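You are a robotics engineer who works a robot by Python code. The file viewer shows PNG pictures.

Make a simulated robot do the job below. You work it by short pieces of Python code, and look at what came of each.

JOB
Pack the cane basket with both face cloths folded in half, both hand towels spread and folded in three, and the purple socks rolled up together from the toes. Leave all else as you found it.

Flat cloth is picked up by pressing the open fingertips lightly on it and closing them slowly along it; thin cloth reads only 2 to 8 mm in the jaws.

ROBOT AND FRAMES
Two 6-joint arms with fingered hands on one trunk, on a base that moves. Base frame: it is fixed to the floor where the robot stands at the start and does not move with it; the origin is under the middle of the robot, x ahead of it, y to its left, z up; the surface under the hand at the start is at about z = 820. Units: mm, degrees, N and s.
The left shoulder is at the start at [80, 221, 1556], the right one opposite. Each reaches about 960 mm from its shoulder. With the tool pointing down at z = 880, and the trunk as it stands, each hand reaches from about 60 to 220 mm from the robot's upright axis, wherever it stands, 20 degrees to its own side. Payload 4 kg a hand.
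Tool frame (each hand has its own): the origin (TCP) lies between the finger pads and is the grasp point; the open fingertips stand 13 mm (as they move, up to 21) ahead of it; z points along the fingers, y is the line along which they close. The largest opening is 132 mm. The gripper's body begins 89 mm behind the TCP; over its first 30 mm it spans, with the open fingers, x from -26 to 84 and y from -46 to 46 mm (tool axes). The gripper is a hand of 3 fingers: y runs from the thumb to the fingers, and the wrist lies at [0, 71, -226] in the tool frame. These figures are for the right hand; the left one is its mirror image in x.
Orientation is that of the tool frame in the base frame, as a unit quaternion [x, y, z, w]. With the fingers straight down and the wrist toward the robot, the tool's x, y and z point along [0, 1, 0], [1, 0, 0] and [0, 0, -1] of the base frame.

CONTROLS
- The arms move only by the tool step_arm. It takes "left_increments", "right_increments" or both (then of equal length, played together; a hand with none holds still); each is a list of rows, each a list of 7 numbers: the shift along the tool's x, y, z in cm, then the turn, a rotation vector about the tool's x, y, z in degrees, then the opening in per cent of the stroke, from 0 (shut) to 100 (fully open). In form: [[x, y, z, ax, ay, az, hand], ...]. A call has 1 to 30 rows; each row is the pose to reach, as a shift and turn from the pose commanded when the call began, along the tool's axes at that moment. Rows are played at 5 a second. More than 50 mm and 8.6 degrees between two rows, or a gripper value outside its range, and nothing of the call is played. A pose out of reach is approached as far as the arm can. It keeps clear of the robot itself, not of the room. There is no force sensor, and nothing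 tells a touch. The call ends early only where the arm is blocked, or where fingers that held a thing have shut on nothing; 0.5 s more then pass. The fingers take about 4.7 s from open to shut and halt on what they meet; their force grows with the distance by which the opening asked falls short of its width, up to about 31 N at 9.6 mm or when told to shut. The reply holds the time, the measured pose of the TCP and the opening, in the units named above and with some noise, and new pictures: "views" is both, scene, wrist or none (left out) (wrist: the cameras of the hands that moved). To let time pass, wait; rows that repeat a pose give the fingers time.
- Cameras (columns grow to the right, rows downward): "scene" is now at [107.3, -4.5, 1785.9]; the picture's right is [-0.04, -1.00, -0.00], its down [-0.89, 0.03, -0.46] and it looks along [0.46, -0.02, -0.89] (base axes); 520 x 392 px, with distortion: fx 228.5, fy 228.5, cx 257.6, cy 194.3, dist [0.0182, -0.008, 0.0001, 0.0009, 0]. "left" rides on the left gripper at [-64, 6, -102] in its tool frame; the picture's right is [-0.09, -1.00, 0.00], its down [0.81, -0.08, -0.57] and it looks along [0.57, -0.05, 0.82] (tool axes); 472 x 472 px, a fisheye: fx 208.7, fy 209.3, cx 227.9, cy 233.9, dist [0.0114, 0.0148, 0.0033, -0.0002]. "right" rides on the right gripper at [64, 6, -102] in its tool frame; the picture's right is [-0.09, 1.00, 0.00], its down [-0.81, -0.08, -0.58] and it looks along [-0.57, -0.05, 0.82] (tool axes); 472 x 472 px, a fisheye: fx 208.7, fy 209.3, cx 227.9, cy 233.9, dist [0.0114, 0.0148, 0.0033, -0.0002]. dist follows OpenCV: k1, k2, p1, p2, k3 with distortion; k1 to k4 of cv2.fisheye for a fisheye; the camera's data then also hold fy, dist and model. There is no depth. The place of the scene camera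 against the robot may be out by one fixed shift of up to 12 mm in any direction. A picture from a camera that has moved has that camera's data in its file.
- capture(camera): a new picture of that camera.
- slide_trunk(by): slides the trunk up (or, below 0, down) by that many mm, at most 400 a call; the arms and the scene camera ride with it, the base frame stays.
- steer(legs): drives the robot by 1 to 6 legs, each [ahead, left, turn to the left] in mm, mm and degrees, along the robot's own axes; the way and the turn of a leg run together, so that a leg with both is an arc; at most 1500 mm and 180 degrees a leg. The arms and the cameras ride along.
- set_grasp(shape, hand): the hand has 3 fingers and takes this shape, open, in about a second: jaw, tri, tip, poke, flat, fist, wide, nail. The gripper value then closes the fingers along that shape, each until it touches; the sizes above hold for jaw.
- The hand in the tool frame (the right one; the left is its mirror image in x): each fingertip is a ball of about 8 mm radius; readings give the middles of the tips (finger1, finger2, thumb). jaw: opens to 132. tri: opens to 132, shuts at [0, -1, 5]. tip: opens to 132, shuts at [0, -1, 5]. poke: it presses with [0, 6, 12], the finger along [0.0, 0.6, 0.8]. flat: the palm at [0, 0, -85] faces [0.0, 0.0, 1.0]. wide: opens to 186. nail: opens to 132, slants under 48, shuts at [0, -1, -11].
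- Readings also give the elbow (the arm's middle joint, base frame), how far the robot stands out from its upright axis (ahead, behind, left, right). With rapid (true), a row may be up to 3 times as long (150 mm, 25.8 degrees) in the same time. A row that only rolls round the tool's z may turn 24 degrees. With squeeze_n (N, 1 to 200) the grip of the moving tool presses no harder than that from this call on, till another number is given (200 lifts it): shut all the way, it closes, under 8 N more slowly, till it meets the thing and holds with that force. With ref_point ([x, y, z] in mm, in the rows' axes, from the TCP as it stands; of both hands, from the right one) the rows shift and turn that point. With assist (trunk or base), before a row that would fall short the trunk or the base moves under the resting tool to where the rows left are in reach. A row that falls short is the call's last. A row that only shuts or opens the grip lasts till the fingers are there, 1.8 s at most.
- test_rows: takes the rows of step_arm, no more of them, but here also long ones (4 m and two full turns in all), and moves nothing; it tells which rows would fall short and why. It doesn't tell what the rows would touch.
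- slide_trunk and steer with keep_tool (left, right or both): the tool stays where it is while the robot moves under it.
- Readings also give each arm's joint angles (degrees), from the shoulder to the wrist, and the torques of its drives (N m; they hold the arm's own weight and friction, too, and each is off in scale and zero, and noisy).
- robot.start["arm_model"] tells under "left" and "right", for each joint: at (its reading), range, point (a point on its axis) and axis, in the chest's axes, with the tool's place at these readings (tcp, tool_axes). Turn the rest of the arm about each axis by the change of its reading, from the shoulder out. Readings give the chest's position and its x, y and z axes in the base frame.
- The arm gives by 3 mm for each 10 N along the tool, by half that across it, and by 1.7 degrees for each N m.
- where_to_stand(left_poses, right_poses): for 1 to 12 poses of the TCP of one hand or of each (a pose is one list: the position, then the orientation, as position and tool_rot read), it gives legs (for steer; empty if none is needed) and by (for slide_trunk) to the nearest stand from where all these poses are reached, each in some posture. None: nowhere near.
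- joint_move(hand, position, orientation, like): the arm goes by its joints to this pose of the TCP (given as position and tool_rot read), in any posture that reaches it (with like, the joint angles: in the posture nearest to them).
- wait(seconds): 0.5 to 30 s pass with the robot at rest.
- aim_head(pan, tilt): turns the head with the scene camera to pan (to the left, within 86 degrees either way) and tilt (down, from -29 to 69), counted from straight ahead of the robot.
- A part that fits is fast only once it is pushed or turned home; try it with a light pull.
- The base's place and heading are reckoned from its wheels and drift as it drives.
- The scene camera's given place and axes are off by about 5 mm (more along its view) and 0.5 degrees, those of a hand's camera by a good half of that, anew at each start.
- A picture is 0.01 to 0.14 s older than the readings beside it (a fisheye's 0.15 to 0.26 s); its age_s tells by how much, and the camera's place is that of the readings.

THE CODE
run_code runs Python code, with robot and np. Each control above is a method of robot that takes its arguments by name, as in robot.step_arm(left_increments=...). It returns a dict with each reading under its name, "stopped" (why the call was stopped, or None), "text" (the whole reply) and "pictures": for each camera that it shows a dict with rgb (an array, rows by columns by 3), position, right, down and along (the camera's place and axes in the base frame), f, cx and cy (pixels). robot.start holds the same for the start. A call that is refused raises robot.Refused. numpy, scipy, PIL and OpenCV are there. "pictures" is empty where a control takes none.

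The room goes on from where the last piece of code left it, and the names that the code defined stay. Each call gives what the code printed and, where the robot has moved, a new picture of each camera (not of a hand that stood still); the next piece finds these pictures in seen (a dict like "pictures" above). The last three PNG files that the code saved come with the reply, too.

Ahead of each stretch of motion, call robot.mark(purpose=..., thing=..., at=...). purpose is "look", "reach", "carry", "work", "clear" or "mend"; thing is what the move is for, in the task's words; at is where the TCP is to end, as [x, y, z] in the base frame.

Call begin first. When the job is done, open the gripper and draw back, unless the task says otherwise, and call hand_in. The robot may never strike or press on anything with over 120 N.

Request:
begin()

```text
The code runs in /workdir/runs/start0.
time_s: 0.0
left_position: [566.3, 21.2, 935.8]
left_tool_rot: [0.707, 0.707, 0.0, -0.001]
left_width: 132.0
left_shape: jaw
left_fingertips: [[-11.6, 73.9, 5.0], [11.8, 74.2, 5.0], [-0.4, -75.2, 4.3]]
left_joint angles: [-19.8, 39.7, 0.0, 34.8, 13.5, -112.1, 20.6]
left_joint torques: [1.25, 19.76, -1.39, 6.17, 0.09, -0.58, -0.04]
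left_elbow: [333.0, 130.0, 1292.0]
right_position: [572.7, -368.5, 936.2]
right_tool_rot: [0.707, 0.707, 0.001, -0.001]
right_width: 132.0
right_shape: jaw
right_fingertips: [[12.1, 73.1, 6.4], [-11.7, 74.7, 5.6], [-0.1, -74.9, 3.7]]
right_joint angles: [14.7, 36.4, 0.0, 40.9, -10.4, -115.8, -16.0]
right_joint torques: [0.0, 17.65, 0.64, 8.23, -0.07, -0.59, -0.02]
right_elbow: [325.0, -285.0, 1277.0]
trunk travel left (down, up): [-808.0, 32.0]
robot x, y, heading: [2.3, 0.1, -0.1]
stands out: [700.0, 290.0, 310.0, 420.0]
chest position: [5.3, -1.5, 1555.9]
chest axes: [[1.0, 0.0, -0.0034], [0.0, 1.0, 0.001], [0.0034, -0.001, 1.0]]
head pan, tilt: [-2.2, 62.3]
at 0 s; pictures: scene, right, left
```

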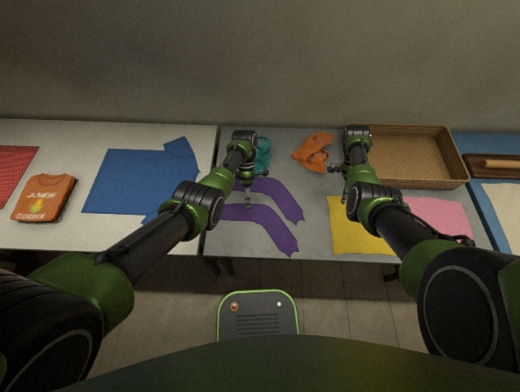

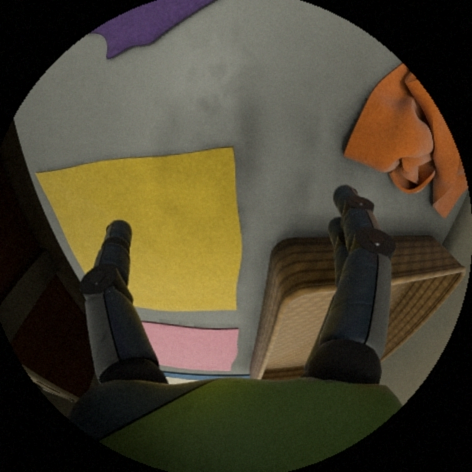

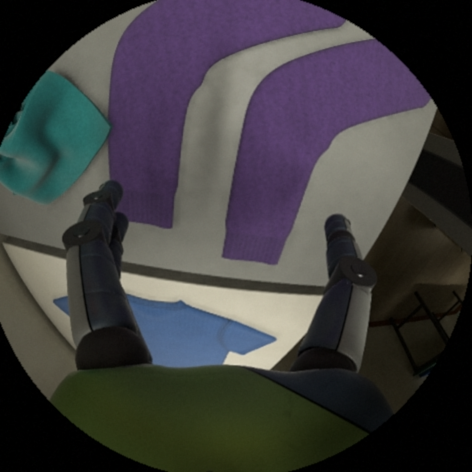

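```python
import cv2, json
from PIL import Image
st=robot.start
print(st.keys())
for k,v in st['pictures'].items():
    print(k,{a:(b if a!='rgb' else b.shape) for a,b in v.items()})
print(json.dumps(st['arm_model'],default=str))
def save(p,name,s=3,box=None):
    im=p['rgb'] if isinstance(p,dict) else p
    im=Image.fromarray(np.asarray(im).astype(np.uint8))
    if box: im=im.crop(box)
    im=im.resize((int(im.width*s),int(im.height*s)),Image.LANCZOS); im.save(name)
save(st['pictures']['scene'],'a.png',5,(190,110,520,280))
save(st['pictures']['scene'],'b.png',3)
print(st.get('text'))
```

```text
dict_keys(['stopped', 'text', 'time_s', 'left_position', 'left_tool_rot', 'left_width', 'left_shape', 'left_fingertips', 'left_joint angles', 'left_joint torques', 'left_elbow', 'right_position', 'right_tool_rot', 'right_width', 'right_shape', 'right_fingertips', 'right_joint angles', 'right_joint torques', 'right_elbow', 'trunk travel left (down, up)', 'robot x, y, heading', 'stands out', 'chest position', 'chest axes', 'head pan, tilt', 'pictures', 'arm_model'])
scene {'position': array([ 107.3,   -4.5, 1785.9]), 'right': array([-3.880e-02, -9.992e-01, -8.000e-04]), 'down': array([-0.886 ,  0.0348, -0.4623]), 'along': array([ 0.462 , -0.0172, -0.8867]), 'f': 228.5, 'cx': 257.6, 'cy': 194.3, 'fy': 228.5, 'dist': array([ 0.0182, -0.008 ,  0.0001,  0.0009,  0.    ]), 'model': 'radial', 'age_s': 0.103, 'rgb': (392, 520, 3)}
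right {'position': array([ 579.3, -304.4, 1038.6]), 'right': array([ 9.958e-01, -9.150e-02,  1.000e-04]), 'down': array([-0.075 , -0.8156,  0.5737]), 'along': array([-0.0525, -0.5713, -0.819 ]), 'f': 208.7, 'cx': 227.9, 'cy': 233.9, 'fy': 209.3, 'dist': array([ 0.0114,  0.0148,  0.0033, -0.0002]), 'model': 'fisheye', 'age_s': 0.2, 'rgb': (472, 472, 3)}
left {'position': array([ 573.7,  -42.5, 1037.1]), 'right': array([-0.9956, -0.0935,  0.0017]), 'down': array([-0.0754,  0.8137,  0.5764]), 'along': array([-0.0553,  0.5737, -0.8171]), 'f': 208.7, 'cx': 227.9, 'cy': 233.9, 'fy': 209.3, 'dist': array([ 0.0114,  0.0148,  0.0033, -0.0002]), 'model': 'fisheye', 'age_s': 0.171, 'rgb': (472, 472, 3)}
{"left": {"at": [-19.76, 39.71, 0.0, 34.75, 13.53, -112.11, 20.61], "range": [[-107.0, 107.0], [-66.0, 124.0], [0.0, 0.0], [2.0, 147.0], [-164.0, 164.0], [-115.0, 115.0], [-172.0, 172.0]], "point": [[74.3, 222.4, 103.8], [74.7, 222.3, 0.2], [142.6, 197.9, -86.1], [328.5, 131.2, -263.1], [418.4, 98.9, -328.6], [629.5, 23.1, -390.2], [584.8, 23.1, -444.0]], "axis": [[-0.0034, 0.001, 1.0], [-0.3381, -0.9411, -0.0002], [0.0, 0.0, 0.0], [-0.3381, -0.9411, -0.0002], [-0.9076, 0.326, 0.2645], [-0.2705, -0.936, 0.2254], [0.639, 0.0005, 0.7692]], "slides": [false, false, false, false, false, false, false], "tcp": [559.9, 23.0, -616.1], "tool_axes": [[-0.0002, 1.0, -0.0005], [1.0, 0.0002, 0.0049], [0.0049, -0.0005, -1.0]]}, "right": {"at": [14.71, 36.41, 0.0, 40.89, -10.38, -115.79, -16.0], "range": [[-107.0, 107.0], [-66.0, 124.0], [0.0, 0.0], [2.0, 147.0], [-164.0, 164.0], [-115.0, 115.0], [-172.0, 172.0]], "point": [[74.3, -219.2, 104.2], [74.7, -219.3, 0.6], [139.6, -236.4, -89.7], [320.5, -283.9, -277.8], [415.9, -308.9, -338.5], [635.5, -366.6, -388.8], [590.9, -366.6, -442.8]], "axis":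 [[0.0034, -0.001, -1.0], [-0.254, -0.9672, 0.0001], [0.0, 0.0, 0.0], [-0.254, -0.9672, 0.0001], [0.9443, -0.248, -0.2164], [-0.2121, -0.9613, 0.176], [-0.6374, -0.0004, -0.7705]], "slides": [false, false, false, false, false, false, false], "tcp": [566.3, -366.7, -614.9], "tool_axes": [[-0.0004, 1.0, -0.0003], [1.0, 0.0004, 0.007], [0.007, -0.0003, -1.0]]}}
time_s: 0.0
left_position: [566.3, 21.2, 935.8]
left_tool_rot: [0.707, 0.707, 0.0, -0.001]
left_width: 132.0
left_shape: jaw
left_fingertips: [[-11.6, 73.9, 5.0], [11.8, 74.2, 5.0], [-0.4, -75.2, 4.3]]
left_joint angles: [-19.8, 39.7, 0.0, 34.8, 13.5, -112.1, 20.6]
left_joint torques: [1.25, 19.76, -1.39, 6.17, 0.09, -0.58, -0.04]
left_elbow: [333.0, 130.0, 1292.0]
right_position: [572.7, -368.5, 936.2]
right_tool_rot: [0.707, 0.707, 0.001, -0.001]
right_width: 132.0
right_shape: jaw
right_fingertips: [[12.1, 73.1, 6.4], [-11.7, 74.7, 5.6], [-0.1, -74.9, 3.7]]
right_joint angles: [14.7, 36.4, 0.0, 40.9, -10.4, -115.8, -16.0]
right_joint torques: [0.0, 17.65, 0.64, 8.23, -0.07, -0.59, -0.02]
right_elbow: [325.0, -285.0, 1277.0]
trunk travel left (down, up): [-808.0, 32.0]
robot x, y, heading: [2.3, 0.1, -0.1]
stands out: [700.0, 290.0, 310.0, 420.0]
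chest position: [5.3, -1.5, 1555.9]
chest axes: [[1.0, 0.0, -0.0034], [0.0, 1.0, 0.001], [0.0034, -0.001, 1.0]]
head pan, tilt: [-2.2, 62.3]
at 0 s; pictures: a.png, b.png
```

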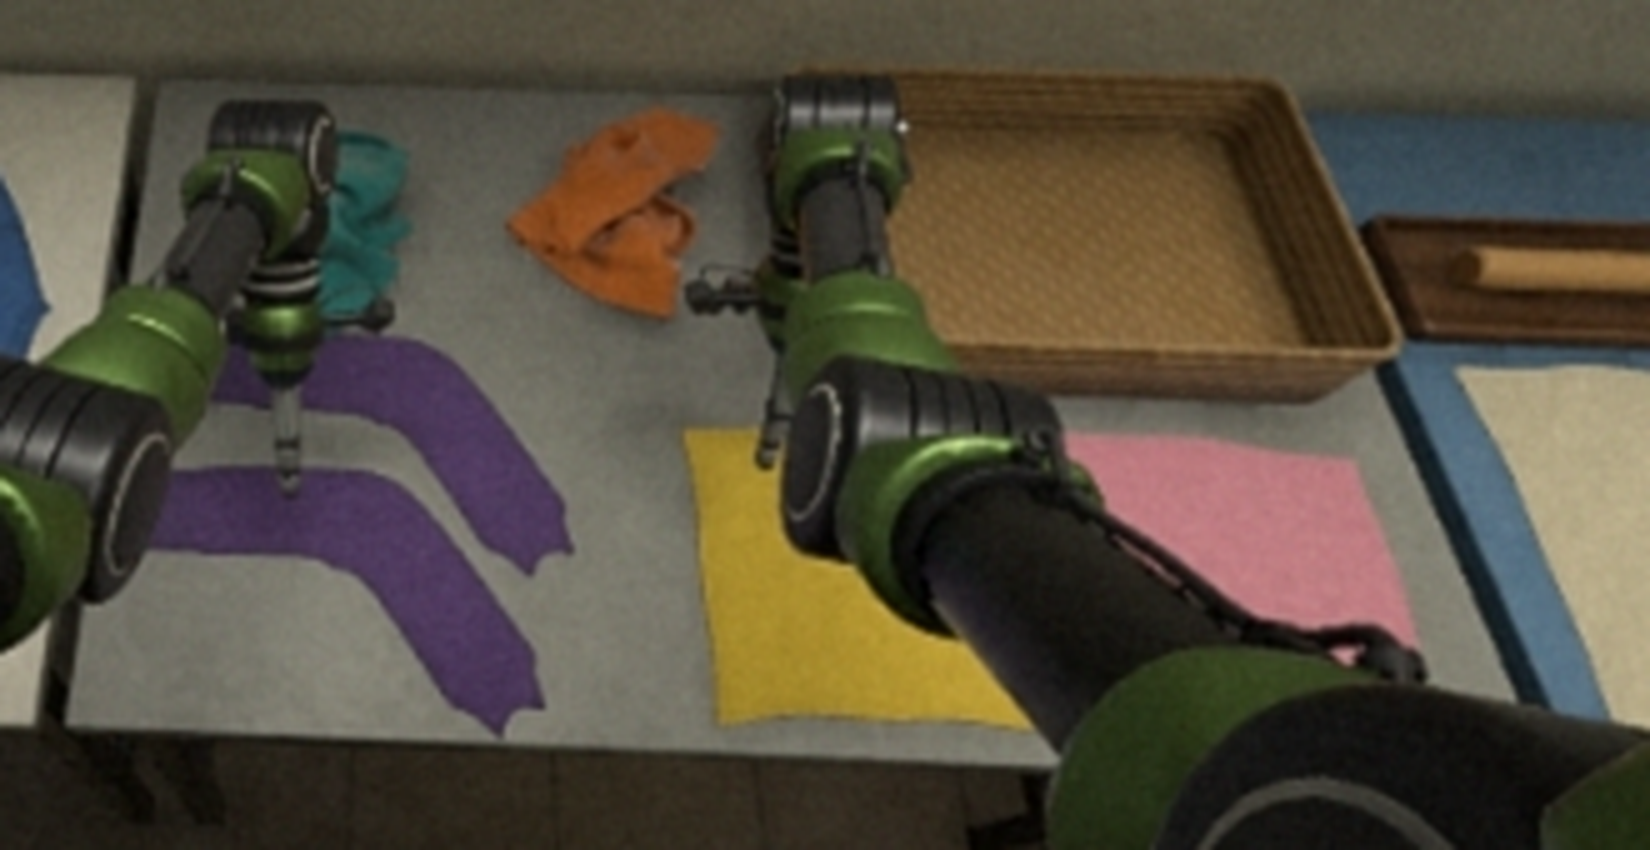

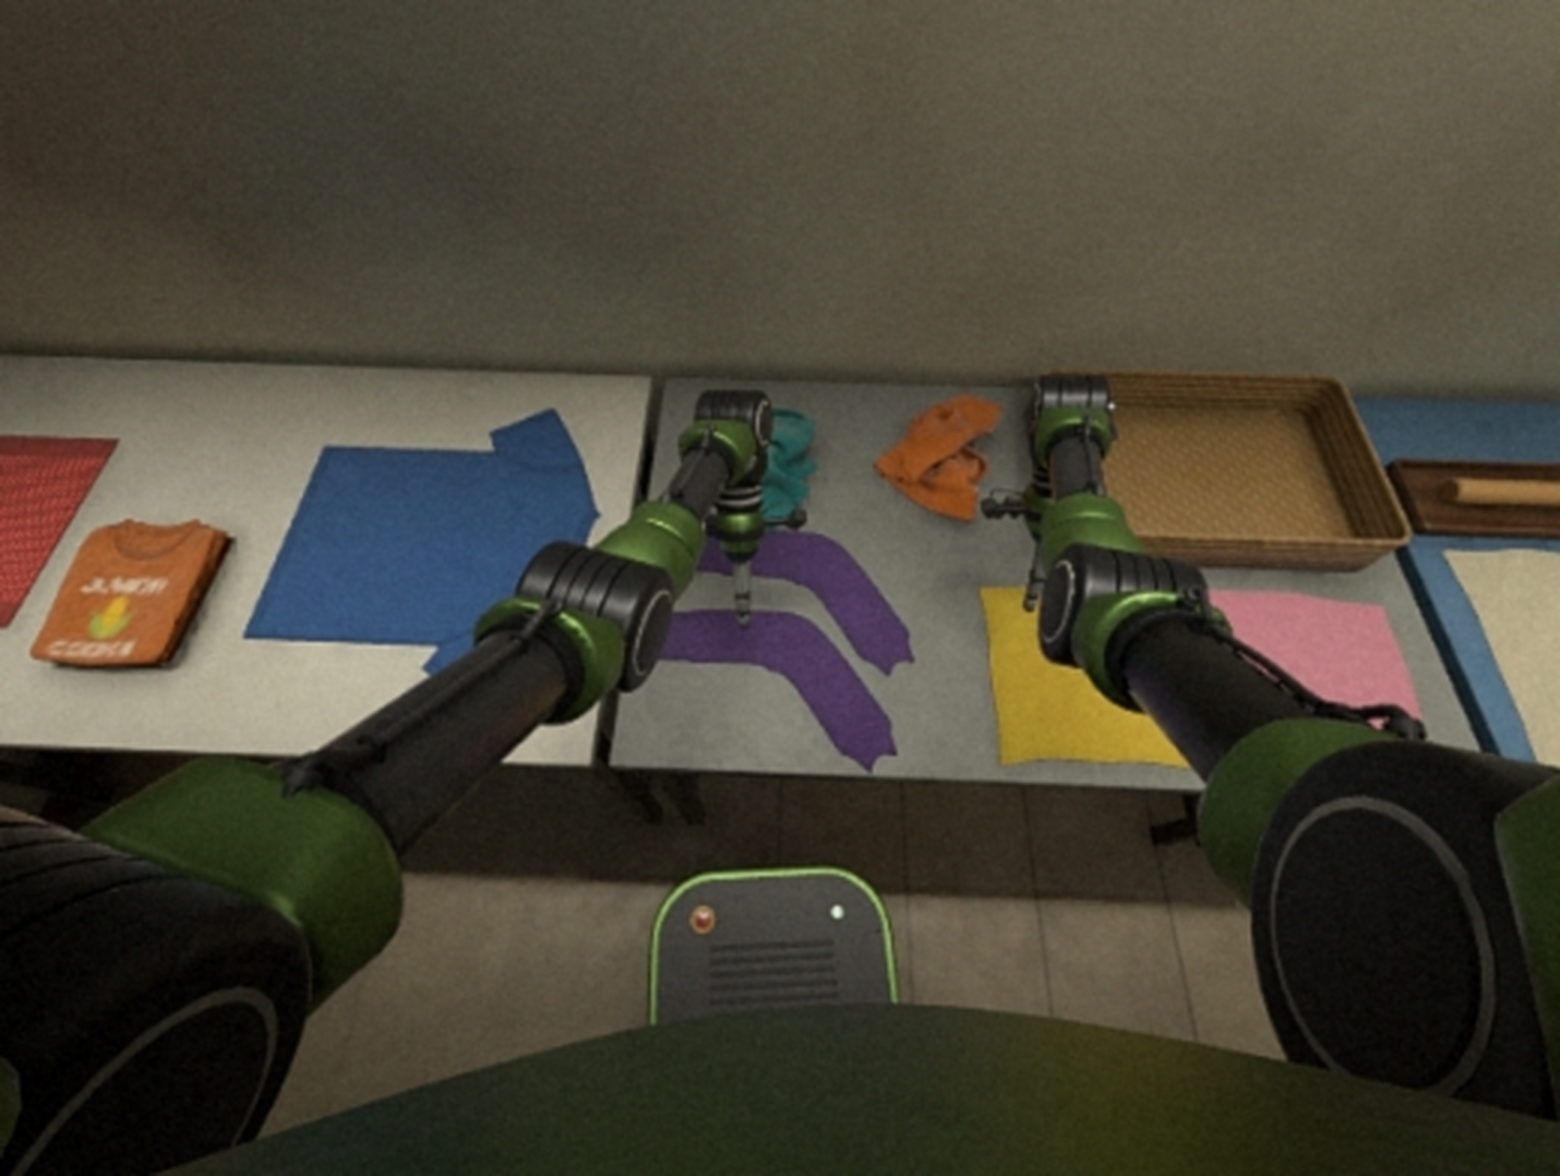

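```python
from scipy.spatial.transform import Rotation as Rot, Slerp
from PIL import ImageDraw
ZT=820.
def proj(p,P):
    P=np.asarray(P,float); d=P-p['position']
    x=d@p['right']; y=d@p['down']; z=d@p['along']
    k=p['dist']
    if p['model']=='fisheye':
        r=np.hypot(x,y); th=np.arctan2(r,z)
        td=th*(1+k[0]*th**2+k[1]*th**4+k[2]*th**6+k[3]*th**8)
        s=td/np.maximum(r,1e-9)
        u=p['f']*x*s+p['cx']; v=p['fy']*y*s+p['cy']; ok=th<1.25
    else:
        a=x/z;b=y/z;r2=a*a+b*b
        s=1+k[0]*r2+k[1]*r2**2+k[4]*r2**3
        u=p['f']*(a*s+2*k[2]*a*b+k[3]*(r2+2*a*a))+p['cx']; v=p['fy']*(b*s+k[2]*(r2+2*b*b)+2*k[3]*a*b)+p['cy']; ok=(z>0)&(r2<2.5)
    return u,v,ok
def ray(p,u,v):
    K=np.array([[p['f'],0,p['cx']],[0,p['fy'],p['cy']],[0,0,1.]])
    if p['model']=='fisheye':
        a=(u-p['cx'])/p['f'];b=(v-p['cy'])/p['fy'];td=np.hypot(a,b);k=p['dist'];th=td
        for i in range(20): th=td/(1+k[0]*th**2+k[1]*th**4+k[2]*th**6+k[3]*th**8)
        d=np.array([a/td*np.sin(th),b/td*np.sin(th),np.cos(th)])
    else:
        a,b=cv2.undistortPoints(np.array([[[u,v]]],float),K,np.array(p['dist']))[0,0]; d=np.array([a,b,1.])
    d=d[0]*p['right']+d[1]*p['down']+d[2]*p['along']
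    return d/np.linalg.norm(d)
def hit(p,u,v,z=None):
    z=ZT if z is None else z
    d=ray(p,u,v); return p['position']+d*(z-p['position'][2])/d[2]
def tri(obs):
    A=np.zeros((3,3));b=np.zeros(3)
    for p,u,v in obs:
        d=ray(p,u,v);M=np.eye(3)-np.outer(d,d);A+=M;b+=M@p['position']
    X=np.linalg.solve(A,b)
    return X,[round(float(np.linalg.norm(np.cross(X-p['position'],ray(p,u,v)))),1) for p,u,v in obs]
def ortho(p,name=None,xr=(300,1000),yr=(-1050,300),z=None,s=1.2,grid=50,gain=1.0,marks=()):
    z=ZT if z is None else z
    H=int((xr[1]-xr[0])*s);W=int((yr[1]-yr[0])*s)
    X,Y=np.meshgrid(xr[1]-np.arange(H)/s,yr[1]-np.arange(W)/s,indexing='ij')
    u,v,ok=proj(p,np.stack([X,Y,np.full_like(X,z)],-1))
    im=cv2.remap(np.asarray(p['rgb']).astype(np.uint8),u.astype(np.float32),v.astype(np.float32),cv2.INTER_CUBIC)
    im[~ok]=0
    im=np.clip(im.astype(float)*gain,0,255).astype(np.uint8)
    if name is None: return im
    I=Image.fromarray(im);D=ImageDraw.Draw(I,'RGBA')
    if grid:
        for x in range(int(np.ceil(xr[0]/grid))*grid,int(xr[1])+1,grid):
            r=(xr[1]-x)*s;D.line([(0,r),(W,r)],fill=(255,255,255,60));D.text((2,r-11),str(x),fill=(255,255,0,255))
        for y in range(int(np.ceil(yr[0]/grid))*grid,int(yr[1])+1,grid):
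            c=(yr[1]-y)*s;D.line([(c,0),(c,H)],fill=(255,255,255,60));D.text((c+2,2),str(y),fill=(255,255,0,255))
    for m in marks:
        c=(yr[1]-m[1])*s;r=(xr[1]-m[0])*s;D.ellipse([c-4,r-4,c+4,r+4],outline=(255,0,0,255),width=2)
    I.save(name);return im
P0=st['pictures']
ortho(P0['scene'],'a.png',gain=1.3)
ortho(P0['left'],'b.png',xr=(300,1000),yr=(-450,350),s=1.6,gain=1.3)
ortho(P0['right'],'c.png',xr=(300,1000),yr=(-950,-50),s=1.6,gain=1.3)
```

```text
at 0 s; pictures: a.png, b.png, c.png
```

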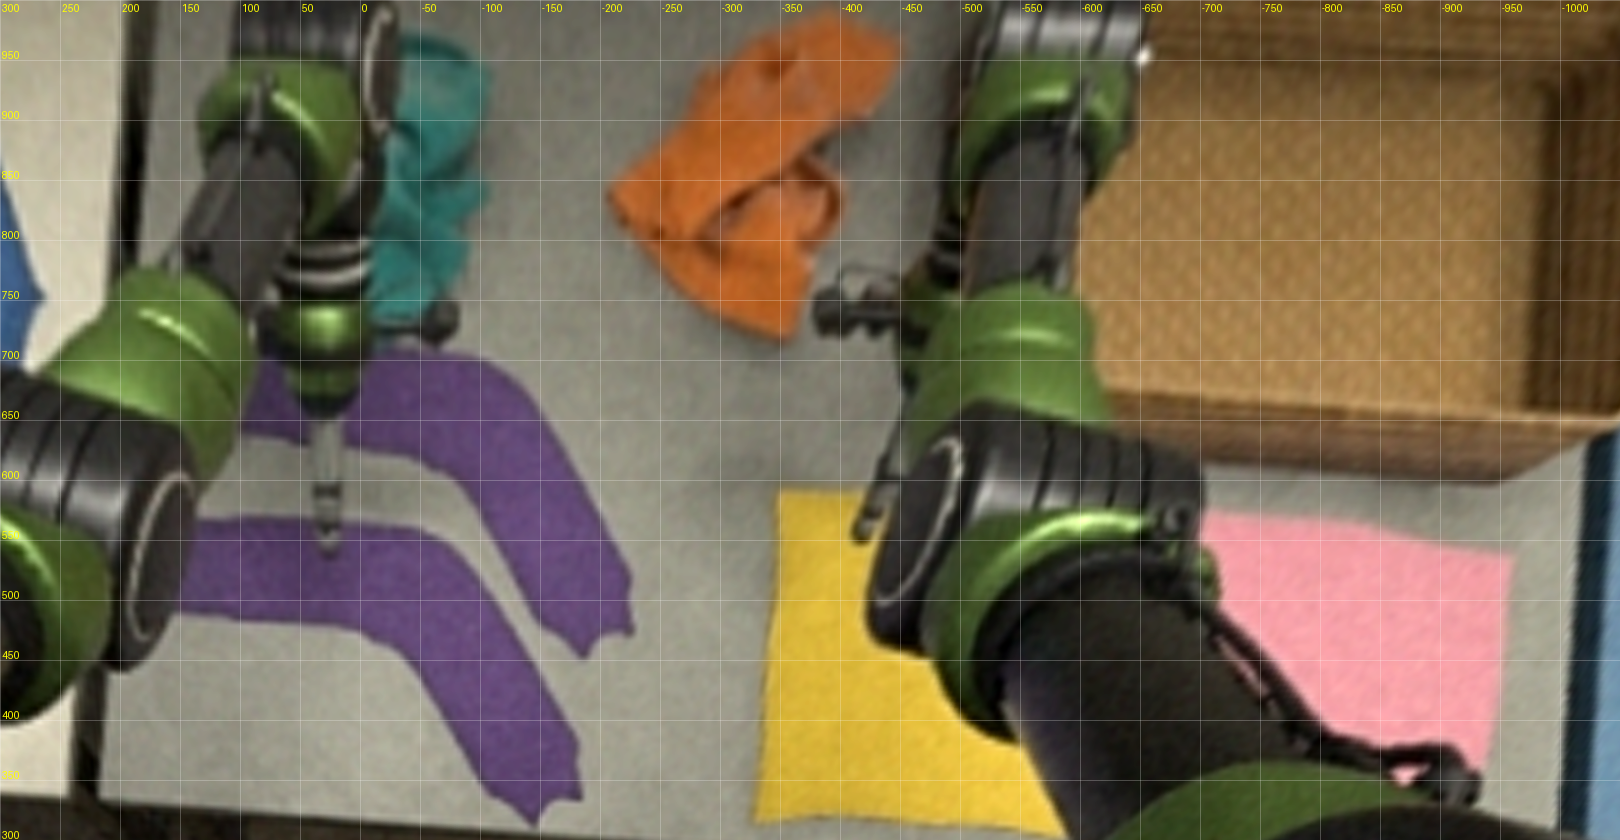

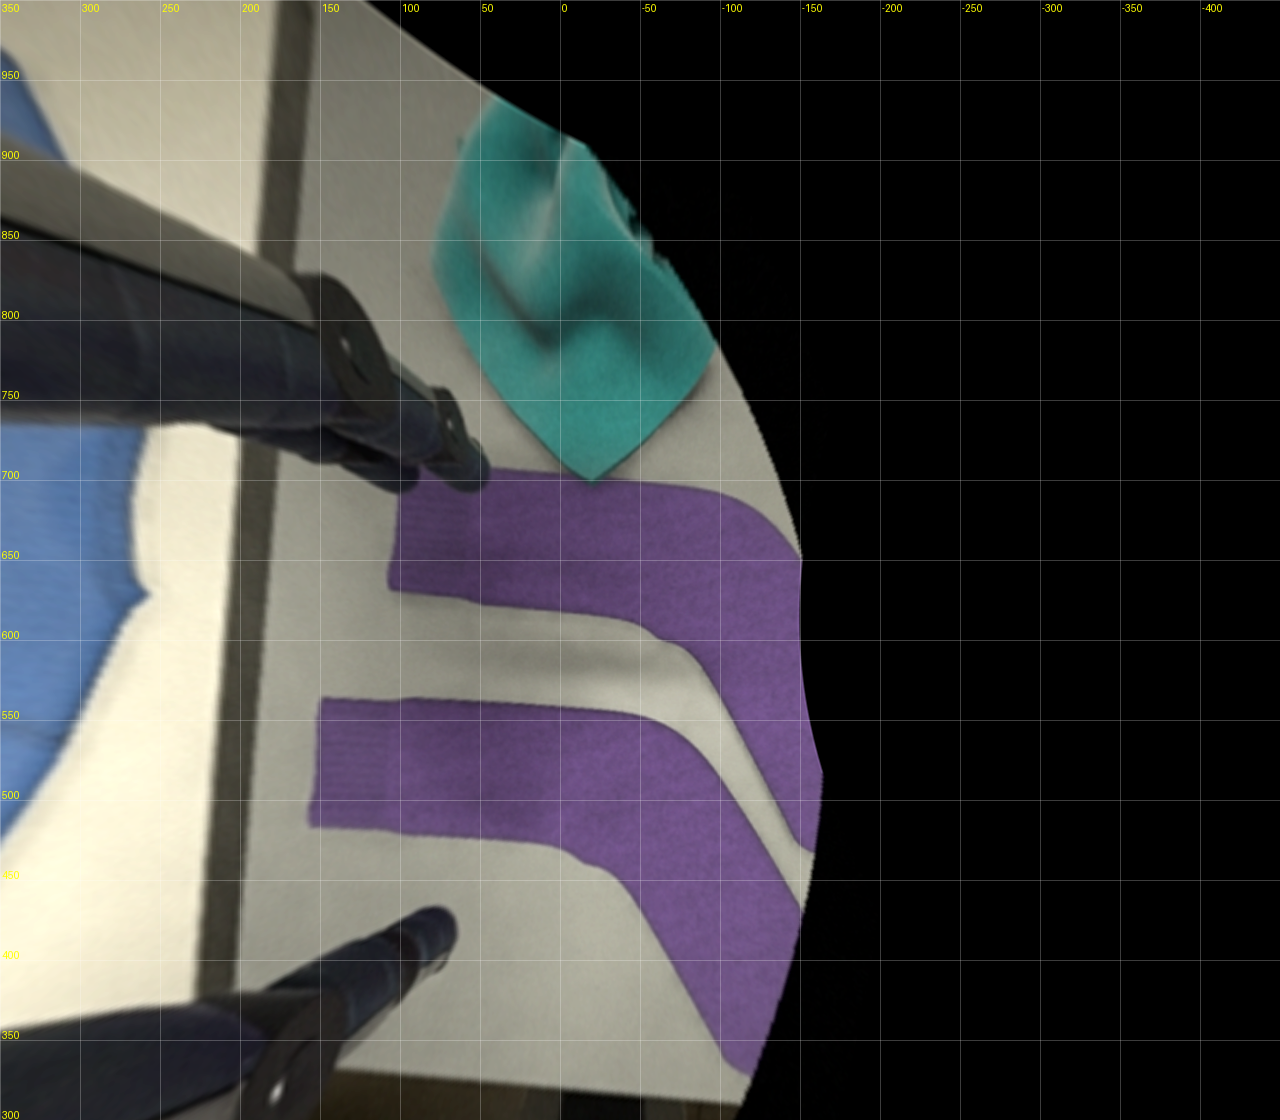

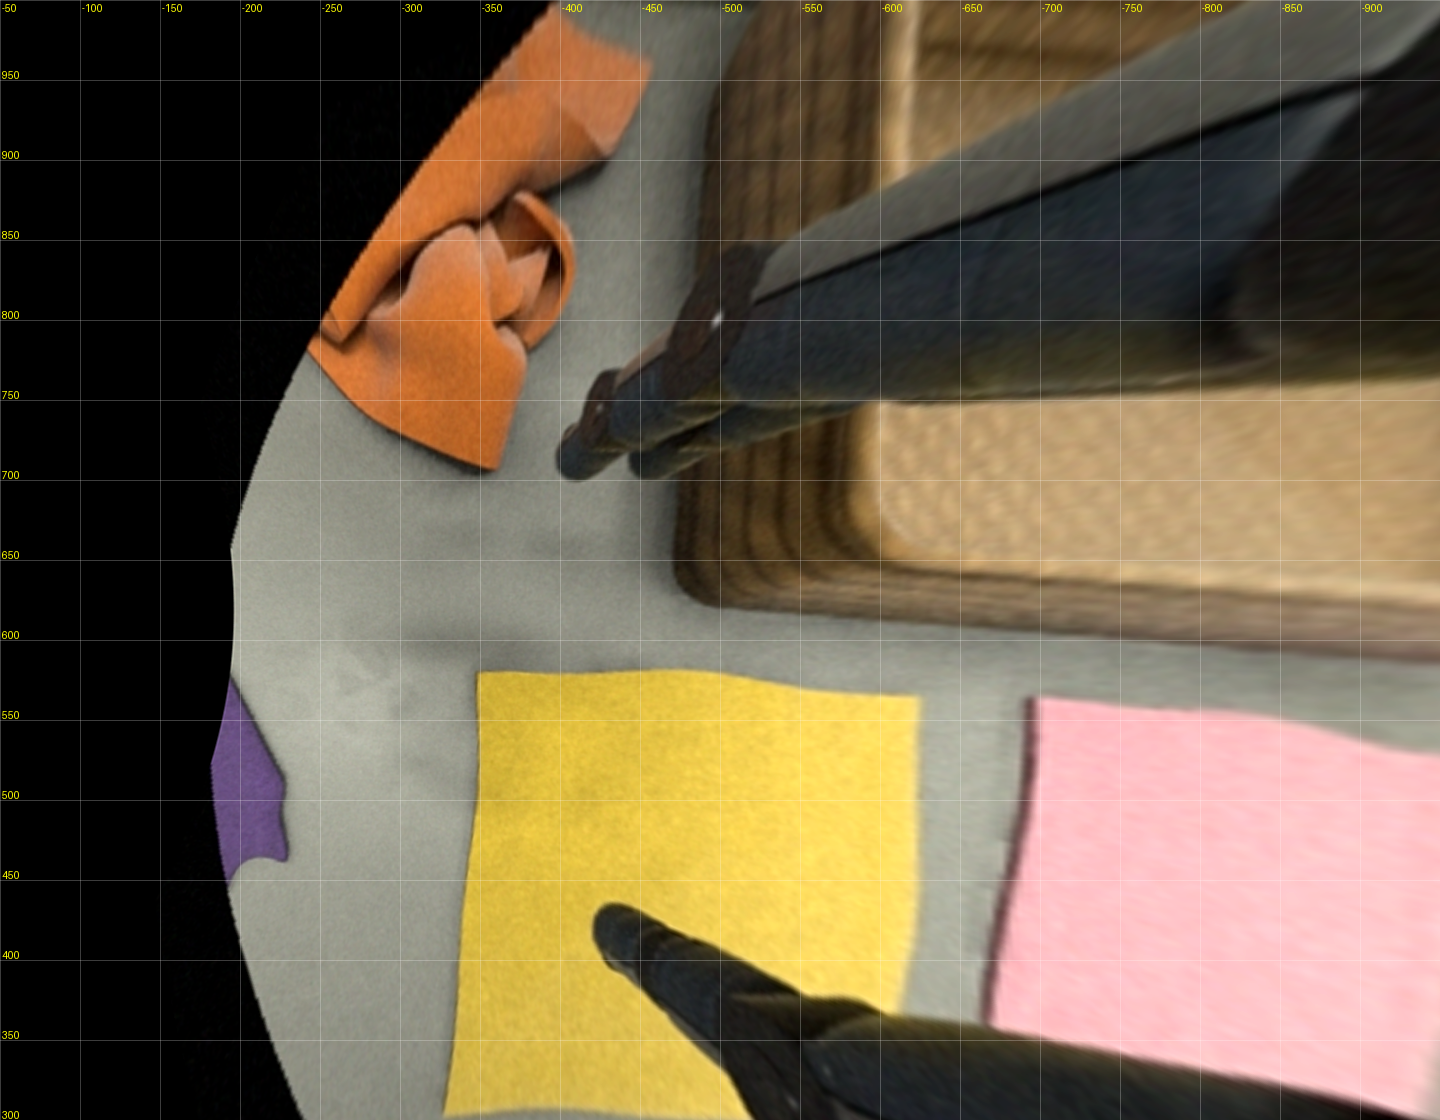

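```python
from scipy.optimize import least_squares
AM=st['arm_model']
IDX=[0,1,3,4,5,6]
def rotm(a,t):
    a=np.asarray(a,float);a=a/np.linalg.norm(a);K=np.array([[0,-a[2],a[1]],[a[2],0,-a[0]],[-a[1],a[0],0]])
    return np.eye(3)+np.sin(t)*K+(1-np.cos(t))*K@K
def fk(h,q,full=False):
    m=AM[h];R=np.eye(3);t=np.zeros(3);ax=[];pt=[]
    for k,i in enumerate(IDX):
        p=np.array(m['point'][i]);a=np.array(m['axis'][i])
        ax.append(R@a);pt.append(R@p+t)
        Ri=rotm(a,np.radians(q[k]-m['at'][i]));ti=p-Ri@p
        t=R@ti+t;R=R@Ri
    P=R@np.array(m['tcp'])+t;Rt=R@np.array(m['tool_axes']).T
    return (P,Rt,np.array(ax),np.array(pt)) if full else (P,Rt)
LIM={h:np.array([AM[h]['range'][i] for i in IDX]) for h in AM}
def ik(h,P,R,q0,it=60):
    q=np.array(q0,float);lo,hi=LIM[h].T
    for n in range(it):
        p,r,ax,pt=fk(h,q,True)
        e=np.r_[P-p,200*Rot.from_matrix(R@r.T).as_rotvec()]
        if np.linalg.norm(e)<0.3: break
        J=np.r_[np.cross(ax,p-pt).T,200*ax.T]
        dq=np.degrees(J.T@np.linalg.solve(J@J.T+25*np.eye(6),e))
        m=np.abs(dq).max()
        if m>20:dq*=20/m
        q=np.clip(q+dq,lo,hi)
    return q,np.linalg.norm(e)
def Rdown(yaw,tilt=0,side=0):
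    # yaw: heading of tool y in base xy (0 = +x). tilt: about tool x ; side: about tool y
    c,s=np.cos(np.radians(yaw)),np.sin(np.radians(yaw))
    y=np.array([c,s,0]);z=np.array([0,0,-1.]);x=np.cross(y,z)
    return np.c_[x,y,z]@rotm([1,0,0],np.radians(tilt))@rotm([0,1,0],np.radians(side))
def q6(r,h): return np.array(r[h+'_joint angles'])[IDX]
for zc in (1556,1400,1300):
  print('chest z',zc)
  for (x,y) in [(330,-140),(450,-140),(600,-140),(780,-140),(450,-300),(780,-300),(450,100),(780,100)]:
    out=[]
    q=q6(st,'right')
    for yaw in range(0,-200,-15):
        q,e=ik('right',np.array([x,y,835-zc]),Rdown(yaw),q)
        out.append('%4d'%yaw if e<1 else '   .')
    q=q6(st,'right');out.append(' |')
    for yaw in range(15,200,15):
        q,e=ik('right',np.array([x,y,835-zc]),Rdown(yaw),q)
        out.append('%4d'%yaw if e<1 else '   .')
    print((x,y),''.join(out))
```

```text
chest z 1556
(330, -140)    0 -15 -30 -45 -60 -75 -90-105-120-135-150   .   .   . |   .   .  45  60  75  90 105 120 135 150 165 180   .
(450, -140)    0 -15 -30 -45 -60 -75 -90-105-120-135-150   .   .   . |  15  30  45  60  75  90 105 120 135 150 165 180   .
(600, -140)    .   .   .   .   .   .   .-105-120-135-150-165   .   . |   .   .   .   .   .   .   .   .   .   .   .   .   .
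(780, -140)    .   .   .   .   .   .   .   .   .   .   .   .   .   . |   .   .   .   .   .   .   .   .   .   .   .   .   .
(450, -300)    0 -15 -30 -45 -60 -75 -90-105-120-135-150-165-180   . |  15  30  45  60  75  90 105 120 135 150   .   .   .
(780, -300)    .   .   .   .   .   .   .   .   .   .   .   .   .   . |   .   .   .   .   .   .   .   .   .   .   .   .   .
(450, 100)    .   . -30   .   .   .   .   .   .   .   .   .   .   . |   .   .   .   .   .   .   .   .   .   .   .   .   .
(780, 100)    .   .   .   .   .   .   .   .   .   .   .   .   .   . |   .   .   .   .   .   .   .   .   .   .   .   .   .
chest z 1400
(330, -140)    .   .   .   .   . -75 -90-105-120-135-150   .   .   . |   .   .   .   .   .   . 105 120 135 150 165 180   .
(450, -140)    .   .   .   .   . -75 -90-105-120-135-150   .   .   . |   .   .   .   .   .  90 105 120 135 150 165 180   .
(600, -140)    .   .   . -45 -60 -75 -90-105-120-135-150-165   .   . |   .   .   .   .  75  90 105 120 135 150 165 180   .
(780, -140)    .   .   .   .   .   .   .   .   .   .   .   .   .   . |   .   .   .   .   .   .   .   .   .   .   .   .   .
(450, -300)    .   .   .   .   .   . -90-105-120-135-150-165-180   . |   .   .   .   .  75  90 105 120 135 150   .   .   .
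(780, -300)    .   .   .   .   .   .   .   .   .   .   .   .   .   . |   .   .   .   .   .   .   .   .   .   .   .   .   .
(450, 100)    .   . -30 -45 -60 -75 -90-105-120   .   .   .   .   . |   .   .   .   .   .   . 105 120 135 150 165 180 195
(780, 100)    .   .   .   .   .   .   .   .   .   .   .   .   .   . |   .   .   .   .   .   .   .   .   .   .   .   .   .
chest z 1300
(330, -140)    .   .   .   .   .   . -90-105-120-135-150   .   .   . |   .   .   .   .   .   .   . 120 135 150 165 180   .
(450, -140)    .   .   .   .   .   . -90-105-120-135-150   .   .   . |   .   .   .   .   .   .   . 120 135 150 165 180   .
(600, -140)    .   .   .   .   . -75 -90-105-120-135-150   .   .   . |   .   .   .   .   .  90 105 120 135 150 165 180   .
(780, -140)    .   .   .   .   .   .   .   .   .   .   .   .-180-195 |   .   .   .   .   .   .   .   .   .   .   .   . 195
(450, -300)    .   .   .   .   .   .   .   .-120-135-150-165-180   . |   .   .   .   .   .  90 105 120 135 150   .   .   .
(780, -300)    .   .   .   .   .   .   .   .   .   .   .   .   .   . |   .   .   .   .   .   .   .   .   .   .   . 180 195
(450, 100)    .   .   . -45 -60 -75 -90-105-120   .   .   .   .   . |   .   .   .   .   .   .   .   . 135 150 165 180 195
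(780, 100)    .   .   .   .   .   .   .   .   .   .   .   .   .   . |   .   .   .   .   .   .   .   .   .   .   .   .   .
at 0 s; pictures: none, as the robot has not moved
```

```python
def gam(p,g=0.5): return (255*(np.asarray(p['rgb'])/255.)**g).astype(np.uint8)
save(gam(P0['scene'],0.55),'a.png',3)
save(gam(P0['right'],0.5),'b.png',2.2)
save(gam(P0['left'],0.5),'c.png',2.2)
for uv in [(385,278),(390,272),(218,272),(232,272)]: print(uv,hit(P0['scene'],*uv,z=0).round())
for z in (200,300,400): print(z,[hit(P0['scene'],*uv,z=z).round() for uv in [(258,290),(217,330),(299,330)]])
```

```text
(385, 278) [ 308. -947.    0.]
(390, 272) [ 348. -997.    0.]
(218, 272) [395. 282.   0.]
(232, 272) [391. 178.   0.]
200 [array([242., -11., 200.]), array([ 33., 242., 200.]), array([  14., -246.,  200.])]
300 [array([234., -10., 300.]), array([ 38., 226., 300.]), array([  20., -230.,  300.])]
400 [array([225., -10., 400.]), array([ 42., 211., 400.]), array([  26., -215.,  400.])]
at 0 s; pictures: a.png, b.png, c.png
```

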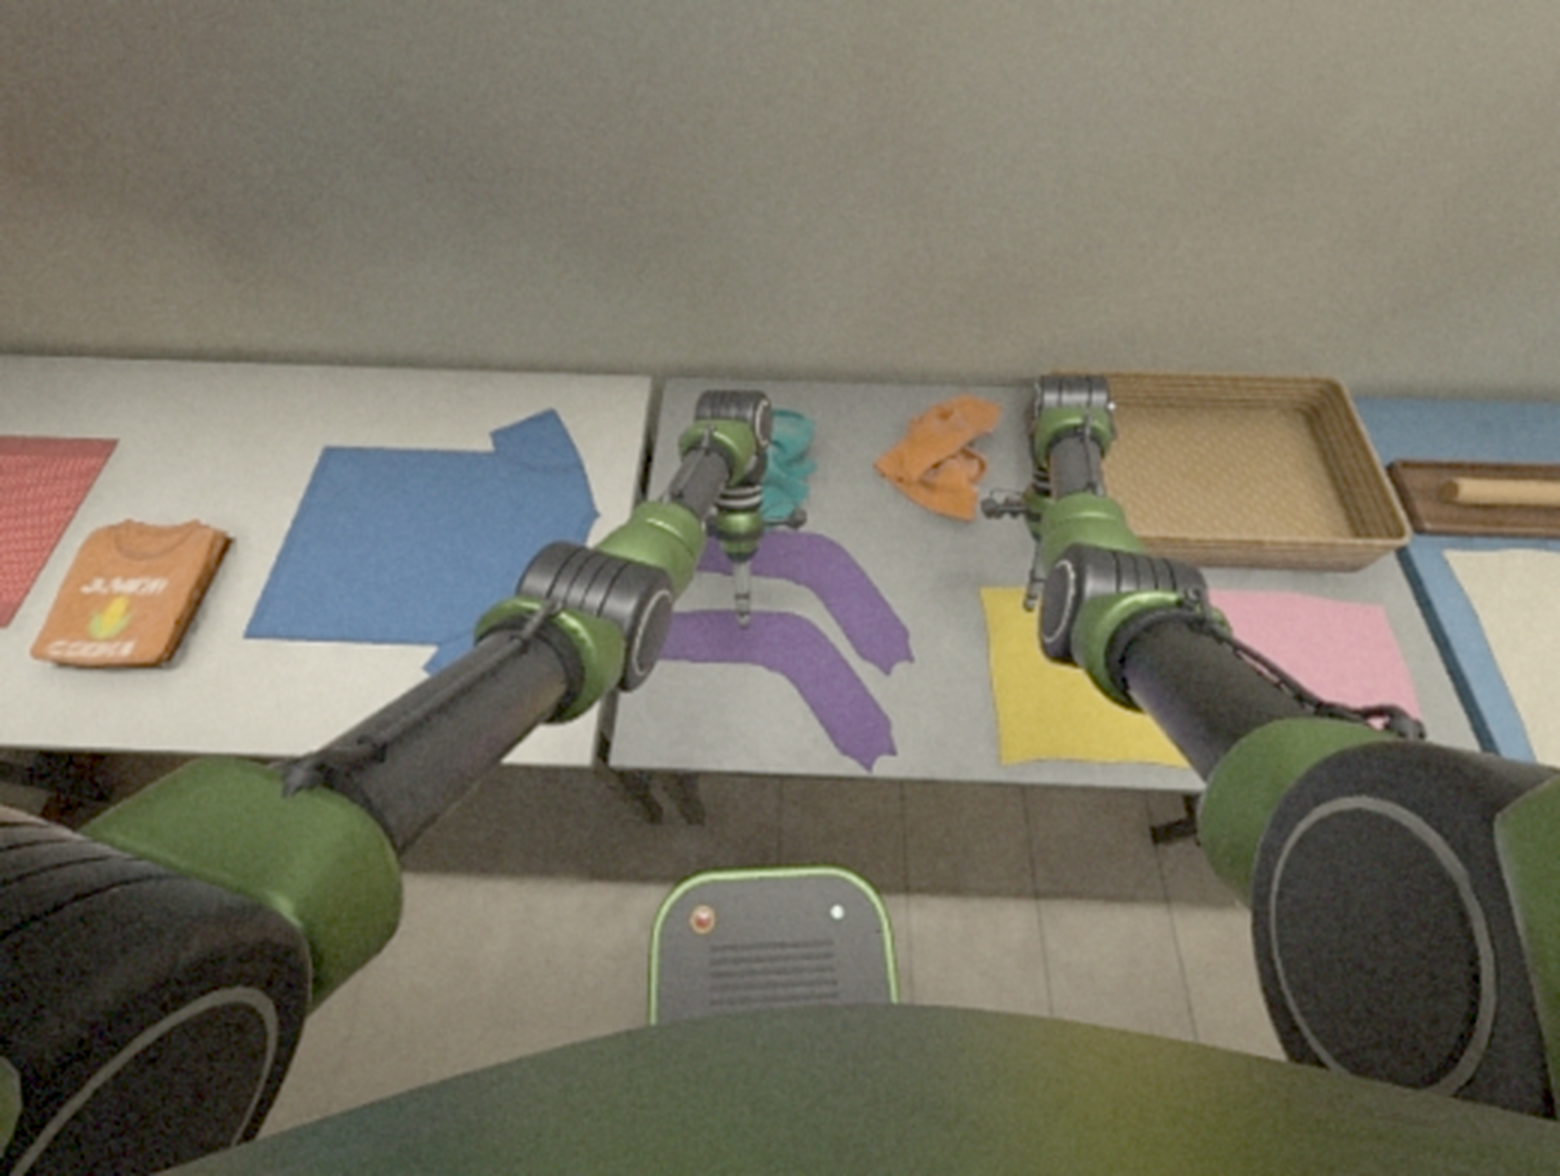

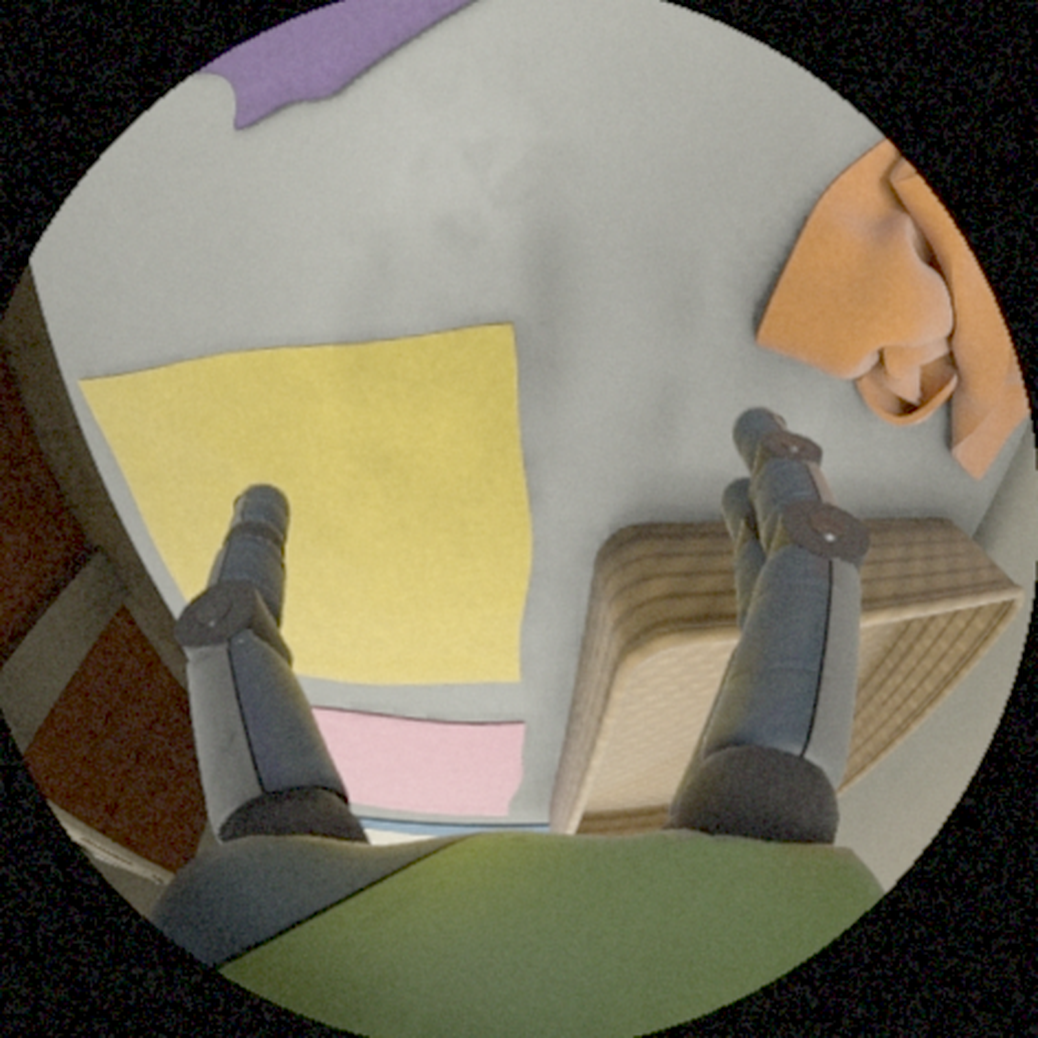

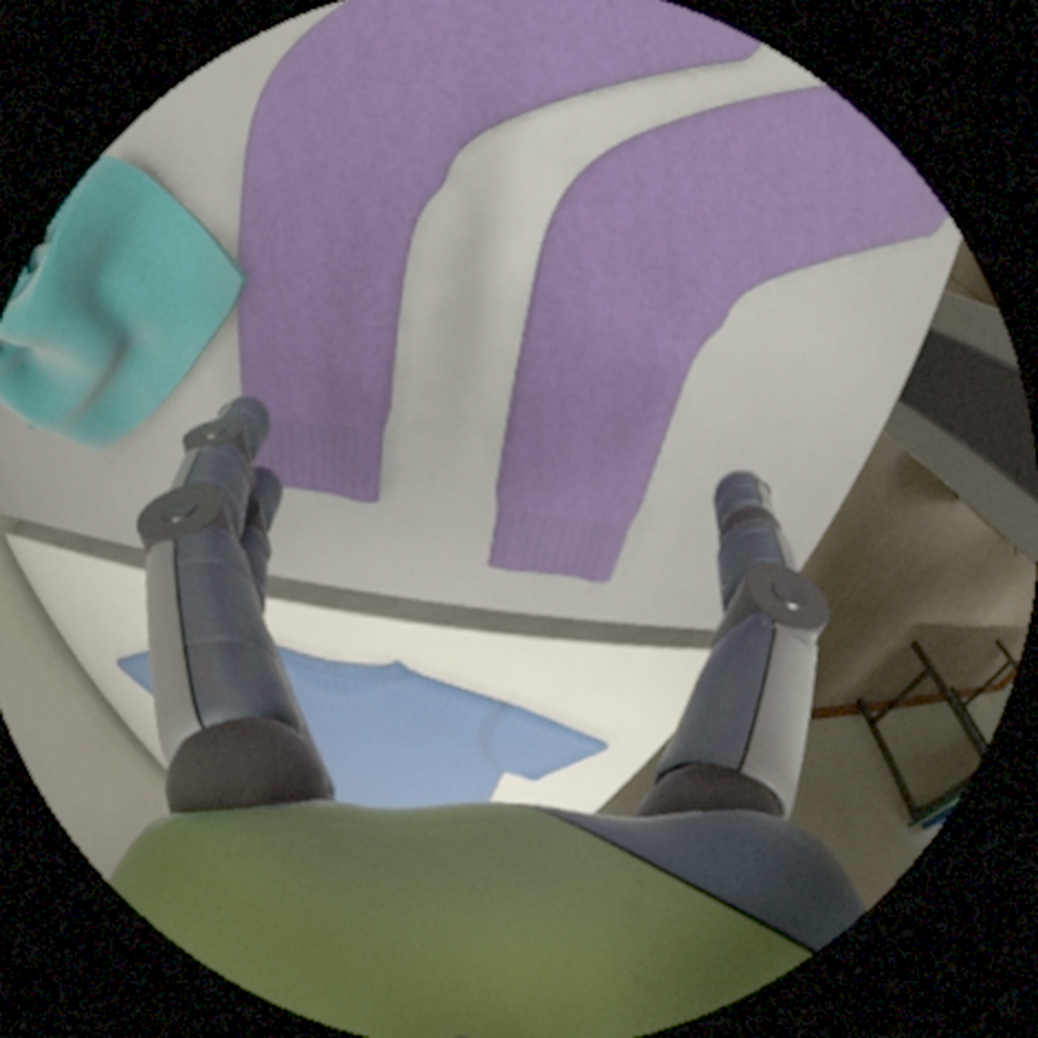

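```python
pr=dict(P0['right']);pr['rgb']=gam(P0['right'],0.5)
ortho(pr,'a.png',xr=(-1200,500),yr=(-2500,200),z=0,s=0.45,grid=200)
def feas(h,P,R,base,zc,q0=None):
    bx,by,bh=base
    Rb=rotm([0,0,1],np.radians(bh));c=np.array([bx+3,by,zc])
    q0=q6(st,h) if q0 is None else q0
    return ik(h,Rb.T@(np.array(P,float)-c),Rb.T@R,q0)
for base in [(80,-620,-3.5),(40,-620,-3.5)]:
 for zc in (1556,1500,1450):
  print(base,zc)
  for nm,PL,PR,t in [('yel',(447,-370,833),(433,-590,833),0),('pink',(432,-705,833),(415,-920,833),0),('bfar',(900,-690,990),(890,-910,990),45),('bput',(810,-690,845),(800,-910,845),35),('bnear',(660,-690,845),(650,-910,845),25)]:
    o=[]
    for h,P in (('left',PL),('right',PR)):
        q,e=feas(h,P,Rdown(-3.5,-t),base,zc);o.append((q.round().astype(int).tolist(),round(e)))
    print('  ',nm,o)
print(Rdown(0,-30)[:,2])
```

```text
(80, -620, -3.5) 1556
   yel [([8, -2, 77, -6, -115, -9], 1), ([-38, 13, 59, 24, -104, 37], 0)]
   pink [([-39, 16, 55, 25, -103, 38], 0), ([10, -2, 77, -7, -115, -10], 0)]
   bfar [([-21, 59, 7, -2, -61, 21], 52), ([2, 60, 2, 0, -57, -2], 14)]
   bput [([-23, 51, 2, 2, -58, 22], 79), ([3, 40, 22, 0, -67, -2], 44)]
   bnear [([-28, 39, 19, 8, -72, 25], 0), ([4, 20, 53, -1, -88, -4], 0)]
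(80, -620, -3.5) 1500
   yel [([8, -4, 90, -7, -115, -10], 58), ([-38, 10, 73, 26, -114, 42], 0)]
   pink [([-39, 12, 70, 26, -113, 43], 0), ([10, -4, 90, -8, -115, -12], 56)]
   bfar [([-21, 55, 22, -2, -73, 21], 25), ([2, 48, 35, 0, -78, -2], 0)]
   bput [([-23, 55, 2, 2, -61, 22], 47), ([3, 45, 17, 0, -68, -2], 48)]
   bnear [([-28, 28, 49, 7, -91, 28], 0), ([4, 16, 68, -1, -99, -4], 0)]
(80, -620, -3.5) 1450
   yel [([8, -5, 102, -7, -115, -11], 113), ([-38, 9, 83, 28, -115, 47], 38)]
   pink [([-39, 11, 80, 28, -115, 48], 32), ([9, -5, 101, -9, -115, -13], 111)]
   bfar [([-21, 63, 14, -2, -72, 21], 6), ([2, 46, 48, 0, -88, -2], 0)]
   bput [([-23, 54, 11, 2, -69, 22], 25), ([3, 38, 40, 0, -83, -3], 0)]
   bnear [([-28, 26, 62, 7, -101, 29], 0), ([4, 15, 78, -1, -108, -4], 0)]
(40, -620, -3.5) 1556
   yel [([8, 4, 70, -6, -114, -8], 0), ([-36, 20, 48, 23, -102, 34], 0)]
   pink [([-36, 23, 44, 23, -101, 34], 0), ([8, 5, 70, -6, -114, -9], 0)]
   bfar [([-20, 62, 2, -2, -59, 20], 81), ([2, 51, 22, 0, -68, -2], 48)]
   bput [([-21, 53, 2, 2, -59, 20], 108), ([2, 49, 6, 0, -60, -2], 77)]
   bnear [([-26, 47, 6, 7, -67, 23], 29), ([4, 30, 36, -1, -81, -3], 0)]
(40, -620, -3.5) 1500
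   yel [([8, 2, 84, -6, -115, -9], 55), ([-36, 16, 65, 24, -113, 39], 0)]
   pink [([-36, 18, 62, 24, -112, 39], 0), ([8, 2, 83, -7, -115, -10], 53)]
   bfar [([-20, 64, 5, -2, -65, 20], 60), ([2, 50, 32, 0, -75, -2], 20)]
   bput [([-21, 56, 2, 2, -62, 21], 76), ([2, 50, 12, 0, -65, -2], 45)]
   bnear [([-26, 39, 31, 7, -83, 25], 0), ([4, 24, 56, -1, -95, -4], 0)]
(40, -620, -3.5) 1450
   yel [([8, 1, 95, -7, -115, -11], 110), ([-35, 14, 76, 26, -115, 43], 36)]
   pink [([-36, 16, 73, 26, -115, 43], 31), ([8, 1, 94, -7, -115, -12], 109)]
   bfar [([-20, 60, 22, -2, -77, 20], 40), ([2, 61, 18, 0, -74, -2], 3)]
   bput [([-21, 59, 2, 2, -66, 21], 51), ([2, 48, 22, 0, -75, -2], 15)]
   bnear [([-26, 33, 49, 7, -96, 26], 0), ([4, 22, 68, -1, -105, -4], 0)]
[ 0.5        0.        -0.8660254]
at 0 s; pictures: a.png
```

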